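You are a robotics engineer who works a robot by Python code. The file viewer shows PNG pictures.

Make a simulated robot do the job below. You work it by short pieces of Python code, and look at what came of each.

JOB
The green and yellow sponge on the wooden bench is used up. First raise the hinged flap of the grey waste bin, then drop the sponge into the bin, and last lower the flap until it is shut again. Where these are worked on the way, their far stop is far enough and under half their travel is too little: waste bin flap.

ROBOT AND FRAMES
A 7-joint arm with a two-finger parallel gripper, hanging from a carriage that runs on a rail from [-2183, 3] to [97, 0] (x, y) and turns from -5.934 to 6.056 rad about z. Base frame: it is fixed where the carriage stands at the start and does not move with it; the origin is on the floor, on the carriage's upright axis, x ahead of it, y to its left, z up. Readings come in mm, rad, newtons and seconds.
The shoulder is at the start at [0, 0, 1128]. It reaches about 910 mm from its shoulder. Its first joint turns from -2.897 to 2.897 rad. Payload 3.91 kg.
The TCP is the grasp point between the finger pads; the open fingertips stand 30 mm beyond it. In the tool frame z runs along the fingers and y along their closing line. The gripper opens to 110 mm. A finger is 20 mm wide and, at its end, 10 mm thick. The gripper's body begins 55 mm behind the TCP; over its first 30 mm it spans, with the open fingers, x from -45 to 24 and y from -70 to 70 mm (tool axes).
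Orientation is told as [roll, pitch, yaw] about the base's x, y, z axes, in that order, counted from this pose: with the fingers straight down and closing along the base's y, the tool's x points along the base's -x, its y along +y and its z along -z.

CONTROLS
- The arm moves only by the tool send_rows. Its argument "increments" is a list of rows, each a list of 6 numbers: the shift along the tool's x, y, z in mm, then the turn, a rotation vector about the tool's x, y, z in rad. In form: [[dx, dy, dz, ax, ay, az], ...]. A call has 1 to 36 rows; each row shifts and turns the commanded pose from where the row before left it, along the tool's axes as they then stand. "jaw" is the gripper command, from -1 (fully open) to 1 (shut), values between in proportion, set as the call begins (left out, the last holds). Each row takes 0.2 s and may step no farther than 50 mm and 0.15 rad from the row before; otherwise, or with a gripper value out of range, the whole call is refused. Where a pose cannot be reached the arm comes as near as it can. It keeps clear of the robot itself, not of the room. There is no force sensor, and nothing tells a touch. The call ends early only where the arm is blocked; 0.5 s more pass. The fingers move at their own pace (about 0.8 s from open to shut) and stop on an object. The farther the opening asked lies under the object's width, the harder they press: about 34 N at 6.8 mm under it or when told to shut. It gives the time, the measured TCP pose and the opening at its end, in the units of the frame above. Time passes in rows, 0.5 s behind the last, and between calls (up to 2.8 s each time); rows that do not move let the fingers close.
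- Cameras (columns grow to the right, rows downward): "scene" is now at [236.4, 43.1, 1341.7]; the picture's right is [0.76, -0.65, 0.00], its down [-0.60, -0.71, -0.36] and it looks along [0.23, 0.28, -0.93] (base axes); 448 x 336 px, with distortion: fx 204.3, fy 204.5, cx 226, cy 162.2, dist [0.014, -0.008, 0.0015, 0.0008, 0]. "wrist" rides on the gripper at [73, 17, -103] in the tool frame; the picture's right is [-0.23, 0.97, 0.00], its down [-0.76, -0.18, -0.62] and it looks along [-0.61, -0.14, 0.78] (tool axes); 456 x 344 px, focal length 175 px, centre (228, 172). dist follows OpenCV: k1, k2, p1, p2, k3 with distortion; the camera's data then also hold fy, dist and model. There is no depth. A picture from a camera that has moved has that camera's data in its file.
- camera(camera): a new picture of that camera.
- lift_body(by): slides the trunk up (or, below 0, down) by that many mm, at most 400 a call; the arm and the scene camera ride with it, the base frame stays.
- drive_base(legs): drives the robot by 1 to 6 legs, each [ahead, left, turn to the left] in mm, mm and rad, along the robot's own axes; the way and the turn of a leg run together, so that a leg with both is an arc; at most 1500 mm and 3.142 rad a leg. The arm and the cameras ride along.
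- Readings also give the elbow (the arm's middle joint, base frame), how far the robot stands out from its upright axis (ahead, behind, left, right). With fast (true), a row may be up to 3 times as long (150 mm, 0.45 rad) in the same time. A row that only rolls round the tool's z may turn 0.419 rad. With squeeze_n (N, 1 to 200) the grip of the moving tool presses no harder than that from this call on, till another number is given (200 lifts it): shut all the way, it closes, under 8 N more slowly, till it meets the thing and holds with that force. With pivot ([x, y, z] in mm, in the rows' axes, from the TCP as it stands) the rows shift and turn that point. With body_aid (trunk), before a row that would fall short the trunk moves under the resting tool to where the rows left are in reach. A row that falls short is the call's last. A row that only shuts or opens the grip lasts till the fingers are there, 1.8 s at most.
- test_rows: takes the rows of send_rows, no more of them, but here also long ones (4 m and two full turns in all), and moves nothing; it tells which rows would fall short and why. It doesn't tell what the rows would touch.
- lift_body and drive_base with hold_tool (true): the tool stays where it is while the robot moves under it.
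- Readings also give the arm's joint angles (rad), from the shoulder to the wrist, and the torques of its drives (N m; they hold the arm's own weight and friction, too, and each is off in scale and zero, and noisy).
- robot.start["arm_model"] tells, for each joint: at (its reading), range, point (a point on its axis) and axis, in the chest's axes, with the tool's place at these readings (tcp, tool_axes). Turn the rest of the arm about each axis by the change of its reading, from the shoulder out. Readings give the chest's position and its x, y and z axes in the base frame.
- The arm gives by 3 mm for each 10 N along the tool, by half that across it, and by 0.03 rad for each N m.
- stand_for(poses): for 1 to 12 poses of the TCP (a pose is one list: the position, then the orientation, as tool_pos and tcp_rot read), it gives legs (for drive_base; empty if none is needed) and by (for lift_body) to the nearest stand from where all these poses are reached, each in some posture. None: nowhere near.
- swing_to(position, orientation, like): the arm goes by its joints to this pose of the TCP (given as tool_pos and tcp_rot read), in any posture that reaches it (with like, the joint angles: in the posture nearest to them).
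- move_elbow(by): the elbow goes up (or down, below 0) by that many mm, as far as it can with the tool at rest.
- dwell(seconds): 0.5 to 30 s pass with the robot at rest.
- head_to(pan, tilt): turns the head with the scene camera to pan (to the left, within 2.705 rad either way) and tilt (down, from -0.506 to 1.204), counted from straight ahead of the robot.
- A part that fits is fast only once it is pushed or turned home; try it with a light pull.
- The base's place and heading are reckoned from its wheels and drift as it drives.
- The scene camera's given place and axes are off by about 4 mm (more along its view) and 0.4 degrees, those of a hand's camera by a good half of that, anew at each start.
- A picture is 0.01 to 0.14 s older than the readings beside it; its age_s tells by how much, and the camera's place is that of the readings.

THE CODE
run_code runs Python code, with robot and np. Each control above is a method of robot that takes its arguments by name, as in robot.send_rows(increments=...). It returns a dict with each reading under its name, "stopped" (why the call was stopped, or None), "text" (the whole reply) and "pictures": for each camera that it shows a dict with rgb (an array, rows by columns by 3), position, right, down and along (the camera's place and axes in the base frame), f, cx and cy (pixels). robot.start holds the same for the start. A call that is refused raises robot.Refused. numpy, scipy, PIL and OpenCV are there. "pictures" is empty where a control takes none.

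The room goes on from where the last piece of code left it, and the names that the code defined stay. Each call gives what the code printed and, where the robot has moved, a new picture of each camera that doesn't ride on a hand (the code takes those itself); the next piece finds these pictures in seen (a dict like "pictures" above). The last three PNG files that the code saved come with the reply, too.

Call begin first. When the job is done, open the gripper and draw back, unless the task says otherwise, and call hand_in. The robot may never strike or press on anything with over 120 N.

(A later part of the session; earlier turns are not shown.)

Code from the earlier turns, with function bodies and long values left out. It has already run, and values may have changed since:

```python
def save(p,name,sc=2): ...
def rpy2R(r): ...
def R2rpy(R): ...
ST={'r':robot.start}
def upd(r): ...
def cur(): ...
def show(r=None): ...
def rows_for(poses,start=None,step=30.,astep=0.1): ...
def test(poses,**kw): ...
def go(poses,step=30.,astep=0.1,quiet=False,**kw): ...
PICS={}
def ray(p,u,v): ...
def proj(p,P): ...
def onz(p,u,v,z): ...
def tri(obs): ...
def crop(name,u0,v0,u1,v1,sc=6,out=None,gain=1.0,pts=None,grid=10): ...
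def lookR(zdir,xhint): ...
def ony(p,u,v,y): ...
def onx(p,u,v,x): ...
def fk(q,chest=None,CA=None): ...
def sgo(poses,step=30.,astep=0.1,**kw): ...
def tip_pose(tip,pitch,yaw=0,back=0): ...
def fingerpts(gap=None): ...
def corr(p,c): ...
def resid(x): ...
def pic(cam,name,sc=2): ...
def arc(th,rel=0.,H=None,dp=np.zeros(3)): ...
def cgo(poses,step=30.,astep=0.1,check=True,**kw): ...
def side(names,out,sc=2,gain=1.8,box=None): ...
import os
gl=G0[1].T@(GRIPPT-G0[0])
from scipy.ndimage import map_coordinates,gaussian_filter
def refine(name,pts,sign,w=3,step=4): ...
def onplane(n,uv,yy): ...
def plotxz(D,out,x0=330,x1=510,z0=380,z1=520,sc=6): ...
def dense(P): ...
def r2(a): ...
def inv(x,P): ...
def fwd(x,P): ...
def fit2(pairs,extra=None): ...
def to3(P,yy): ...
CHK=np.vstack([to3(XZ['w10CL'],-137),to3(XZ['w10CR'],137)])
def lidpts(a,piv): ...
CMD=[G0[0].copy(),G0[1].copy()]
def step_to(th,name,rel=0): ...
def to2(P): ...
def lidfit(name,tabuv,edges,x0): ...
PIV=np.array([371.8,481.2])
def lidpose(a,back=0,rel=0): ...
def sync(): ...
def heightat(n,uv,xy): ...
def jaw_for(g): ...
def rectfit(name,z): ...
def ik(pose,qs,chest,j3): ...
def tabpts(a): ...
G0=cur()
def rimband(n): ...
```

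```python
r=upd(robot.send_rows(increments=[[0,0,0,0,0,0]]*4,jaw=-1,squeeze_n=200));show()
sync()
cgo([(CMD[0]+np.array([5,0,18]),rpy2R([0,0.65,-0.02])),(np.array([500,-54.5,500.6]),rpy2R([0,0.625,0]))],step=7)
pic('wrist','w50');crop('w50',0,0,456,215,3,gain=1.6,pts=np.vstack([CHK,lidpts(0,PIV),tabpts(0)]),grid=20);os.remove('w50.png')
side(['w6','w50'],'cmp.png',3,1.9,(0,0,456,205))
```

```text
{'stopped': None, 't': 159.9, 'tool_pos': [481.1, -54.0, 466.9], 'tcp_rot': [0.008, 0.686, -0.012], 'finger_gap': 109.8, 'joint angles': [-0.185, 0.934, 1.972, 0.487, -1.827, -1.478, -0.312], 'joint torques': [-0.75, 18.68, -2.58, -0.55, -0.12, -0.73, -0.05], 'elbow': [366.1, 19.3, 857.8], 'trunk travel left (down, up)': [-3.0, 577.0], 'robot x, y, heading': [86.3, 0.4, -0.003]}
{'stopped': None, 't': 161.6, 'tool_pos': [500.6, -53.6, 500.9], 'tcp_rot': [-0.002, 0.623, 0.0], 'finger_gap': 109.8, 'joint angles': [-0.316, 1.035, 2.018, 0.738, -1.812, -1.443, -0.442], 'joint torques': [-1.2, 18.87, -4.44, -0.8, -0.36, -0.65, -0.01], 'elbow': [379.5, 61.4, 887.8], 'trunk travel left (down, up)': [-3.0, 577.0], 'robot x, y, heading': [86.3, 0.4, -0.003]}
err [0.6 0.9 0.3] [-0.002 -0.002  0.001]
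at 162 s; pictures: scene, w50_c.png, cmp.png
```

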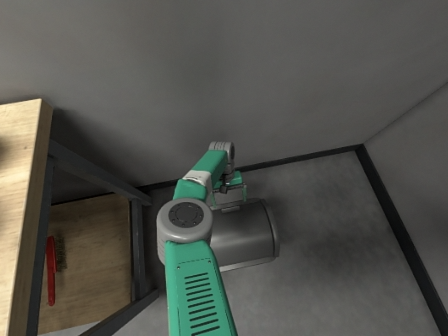

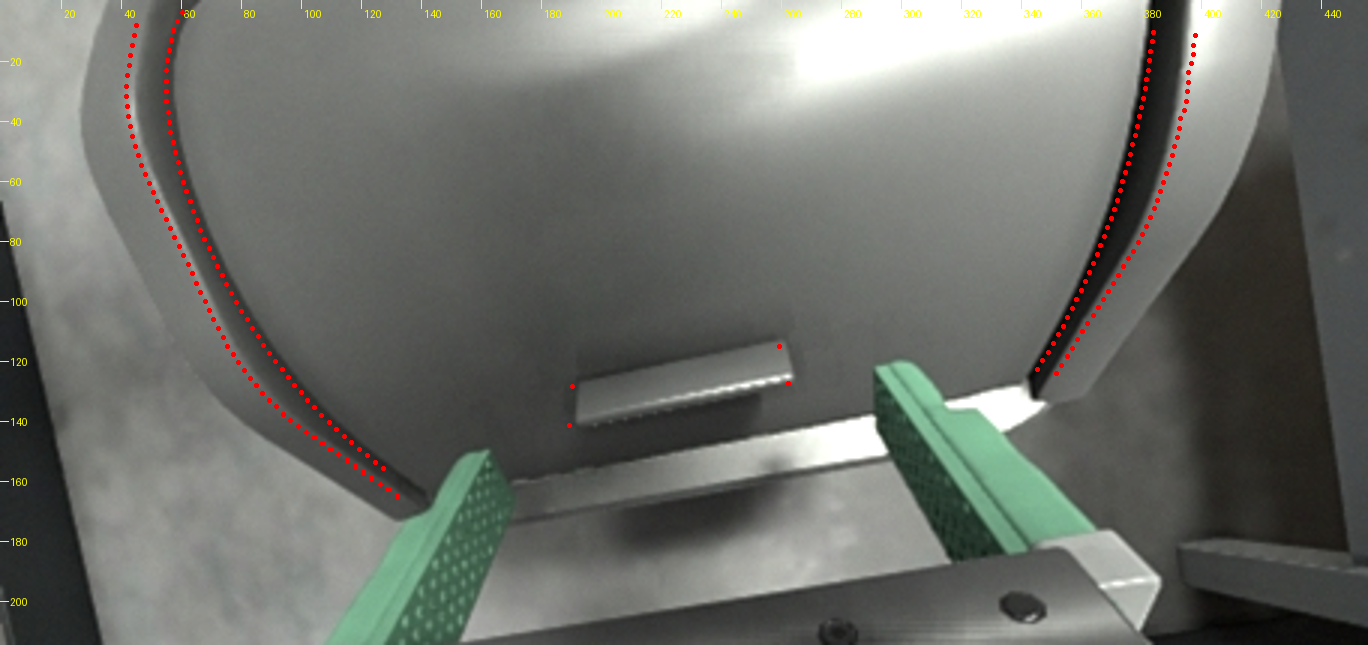

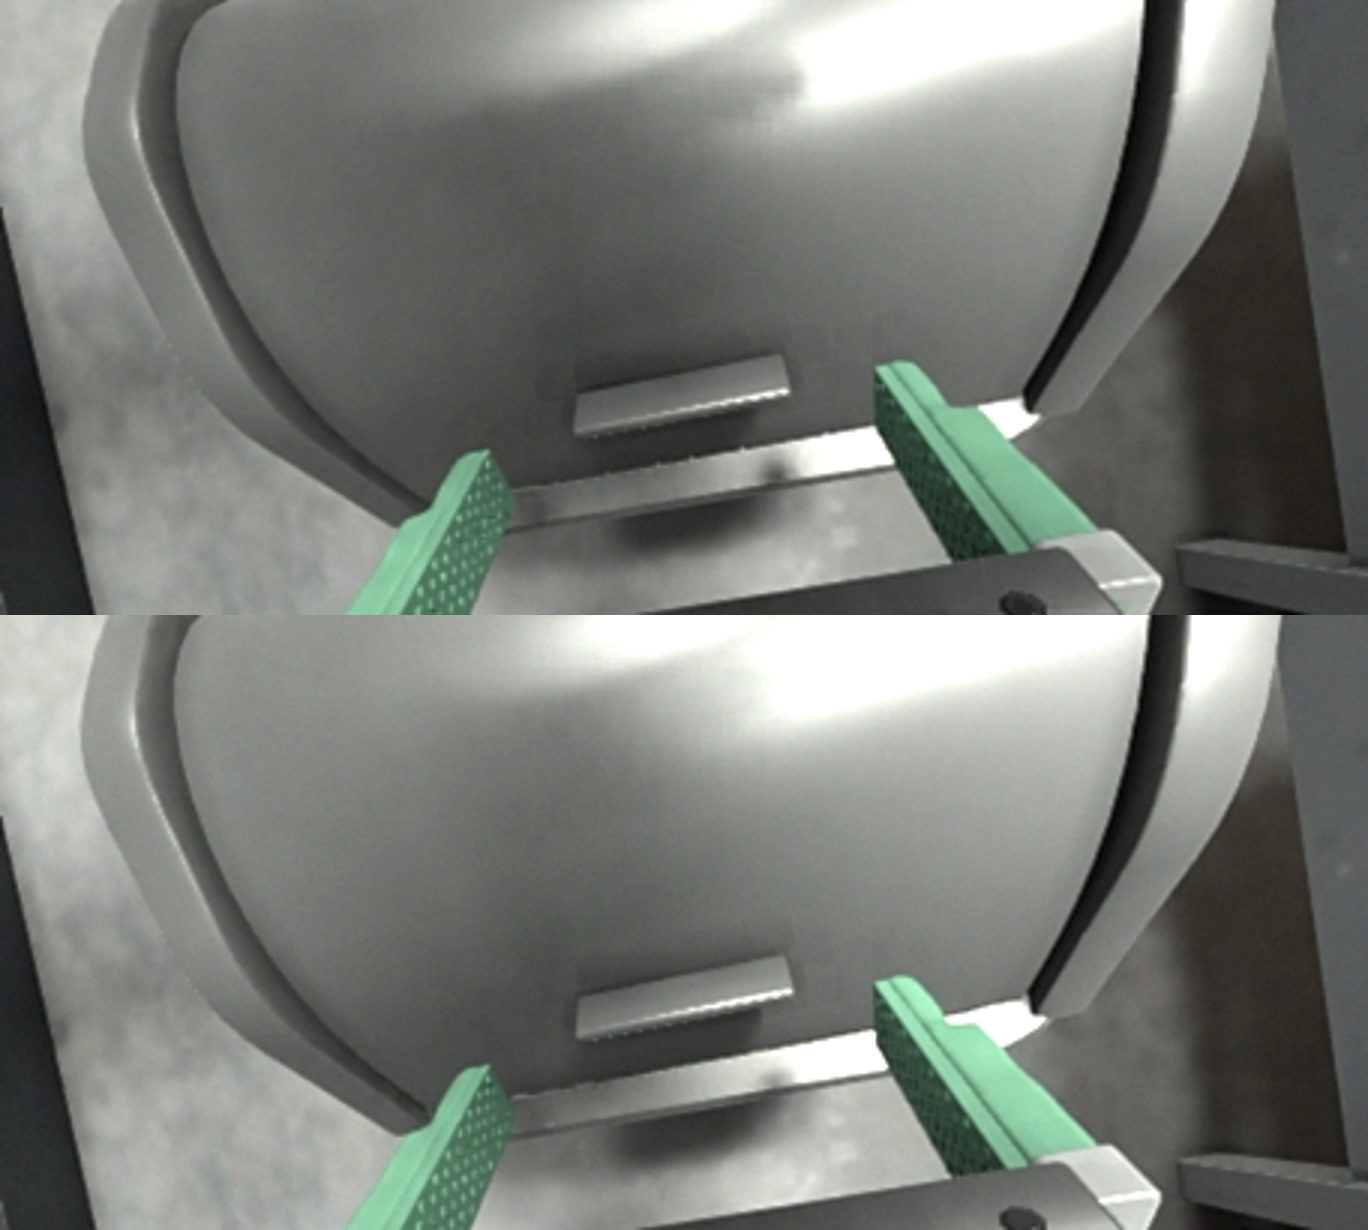

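```python
sgo([([490,-70,600],rpy2R([0,0.55,0])),([400,-110,780],rpy2R([0,0.45,0]))],step=25)
pic('wrist','w51')
r=upd(robot.lift_body(by=250))
sgo([([420,-330,1000],rpy2R([0,0.1,-0.3]))],step=25)
r=upd(robot.head_to(pan=0.869,tilt=1.2));r=upd(robot.dwell(seconds=2))
pic('scene','s52',3)
```

```text
{'stopped': None, 't': 164.9, 'tool_pos': [399.5, -106.8, 779.0], 'tcp_rot': [-0.002, 0.447, -0.006], 'finger_gap': 109.8, 'joint angles': [-0.714, 1.553, 1.887, 2.03, -1.854, -1.419, -1.241], 'joint torques': [-0.91, 15.06, -8.31, 0.46, -0.56, -0.29, -0.04], 'elbow': [378.4, 203.7, 1062.0], 'trunk travel left (down, up)': [-3.0, 577.0], 'robot x, y, heading': [86.3, 0.4, -0.003]}
{'stopped': None, 't': 171.3, 'tool_pos': [420.2, -332.6, 1001.8], 'tcp_rot': [0.001, 0.098, -0.295], 'finger_gap': 109.8, 'joint angles': [-0.086, 1.497, 1.854, 1.744, -1.548, -1.326, -1.363], 'joint torques': [0.0, 18.42, -8.74, 0.66, -0.1, 0.01, 0.0], 'elbow': [439.6, -5.3, 1296.3], 'trunk travel left (down, up)': [-253.0, 327.0], 'robot x, y, heading': [86.3, 0.4, -0.003]}
at 175 s; pictures: scene, w51.png, s52.png
```

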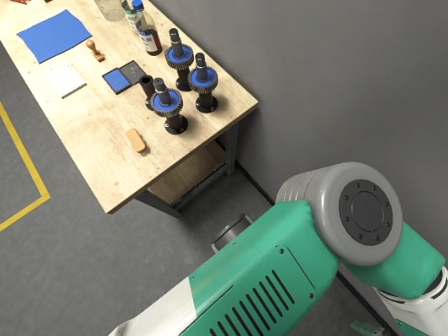

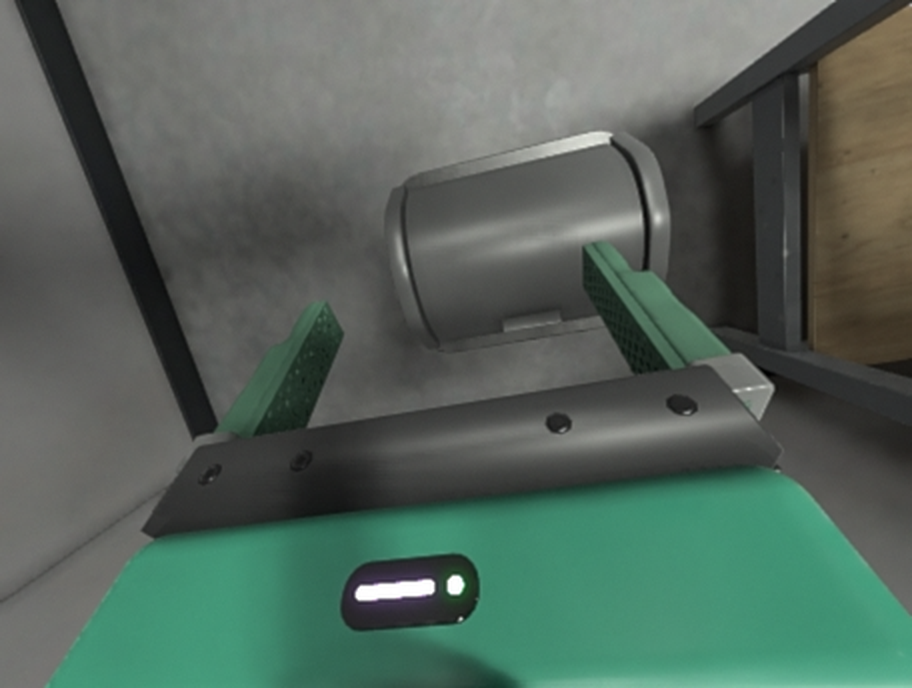

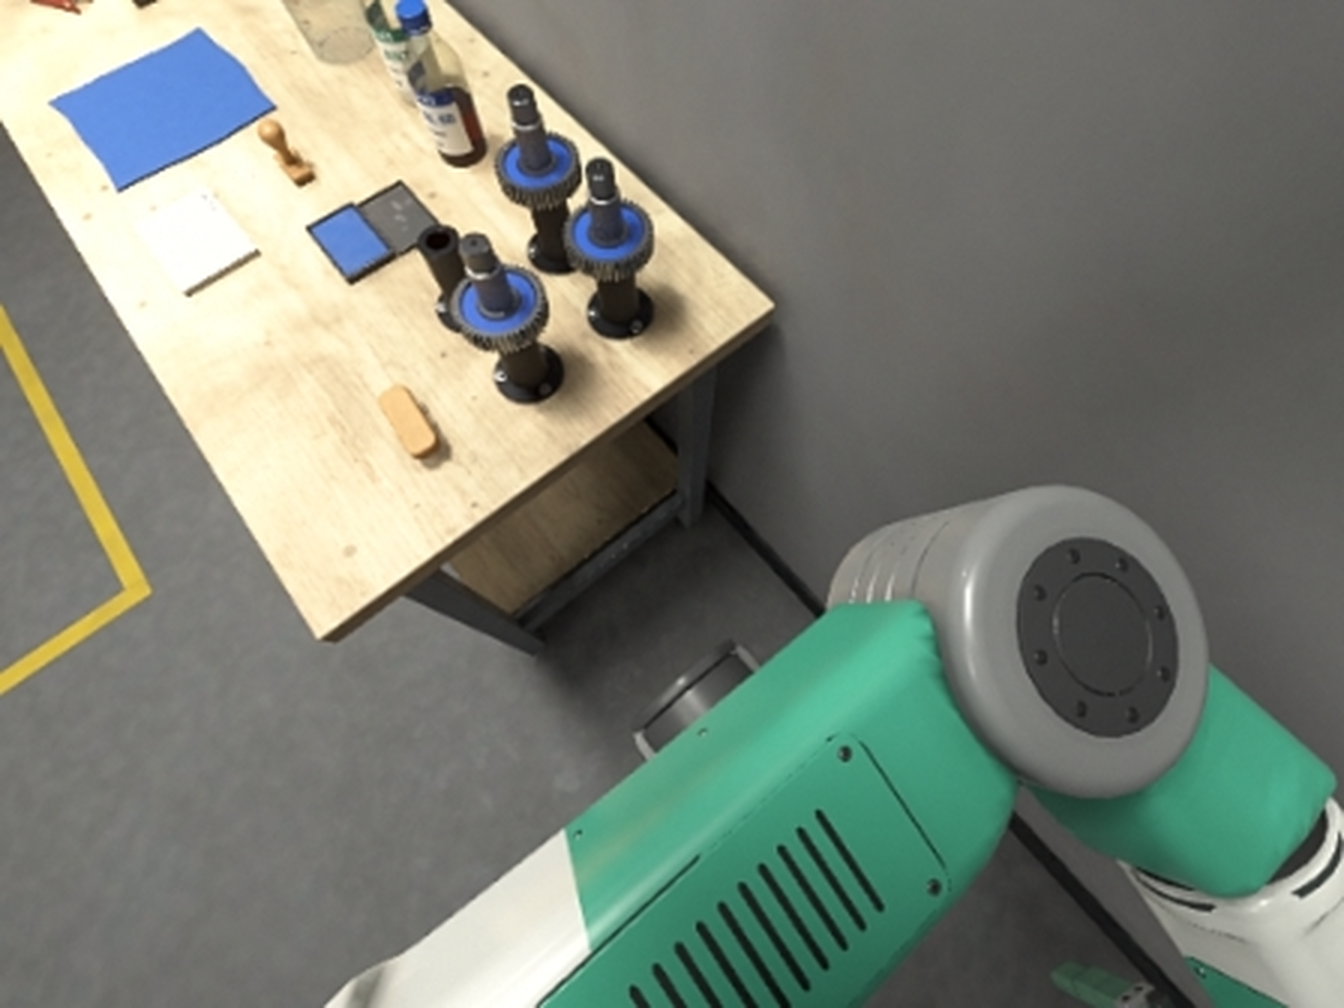

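Request:
hand_in()

```text
Handed in.
```

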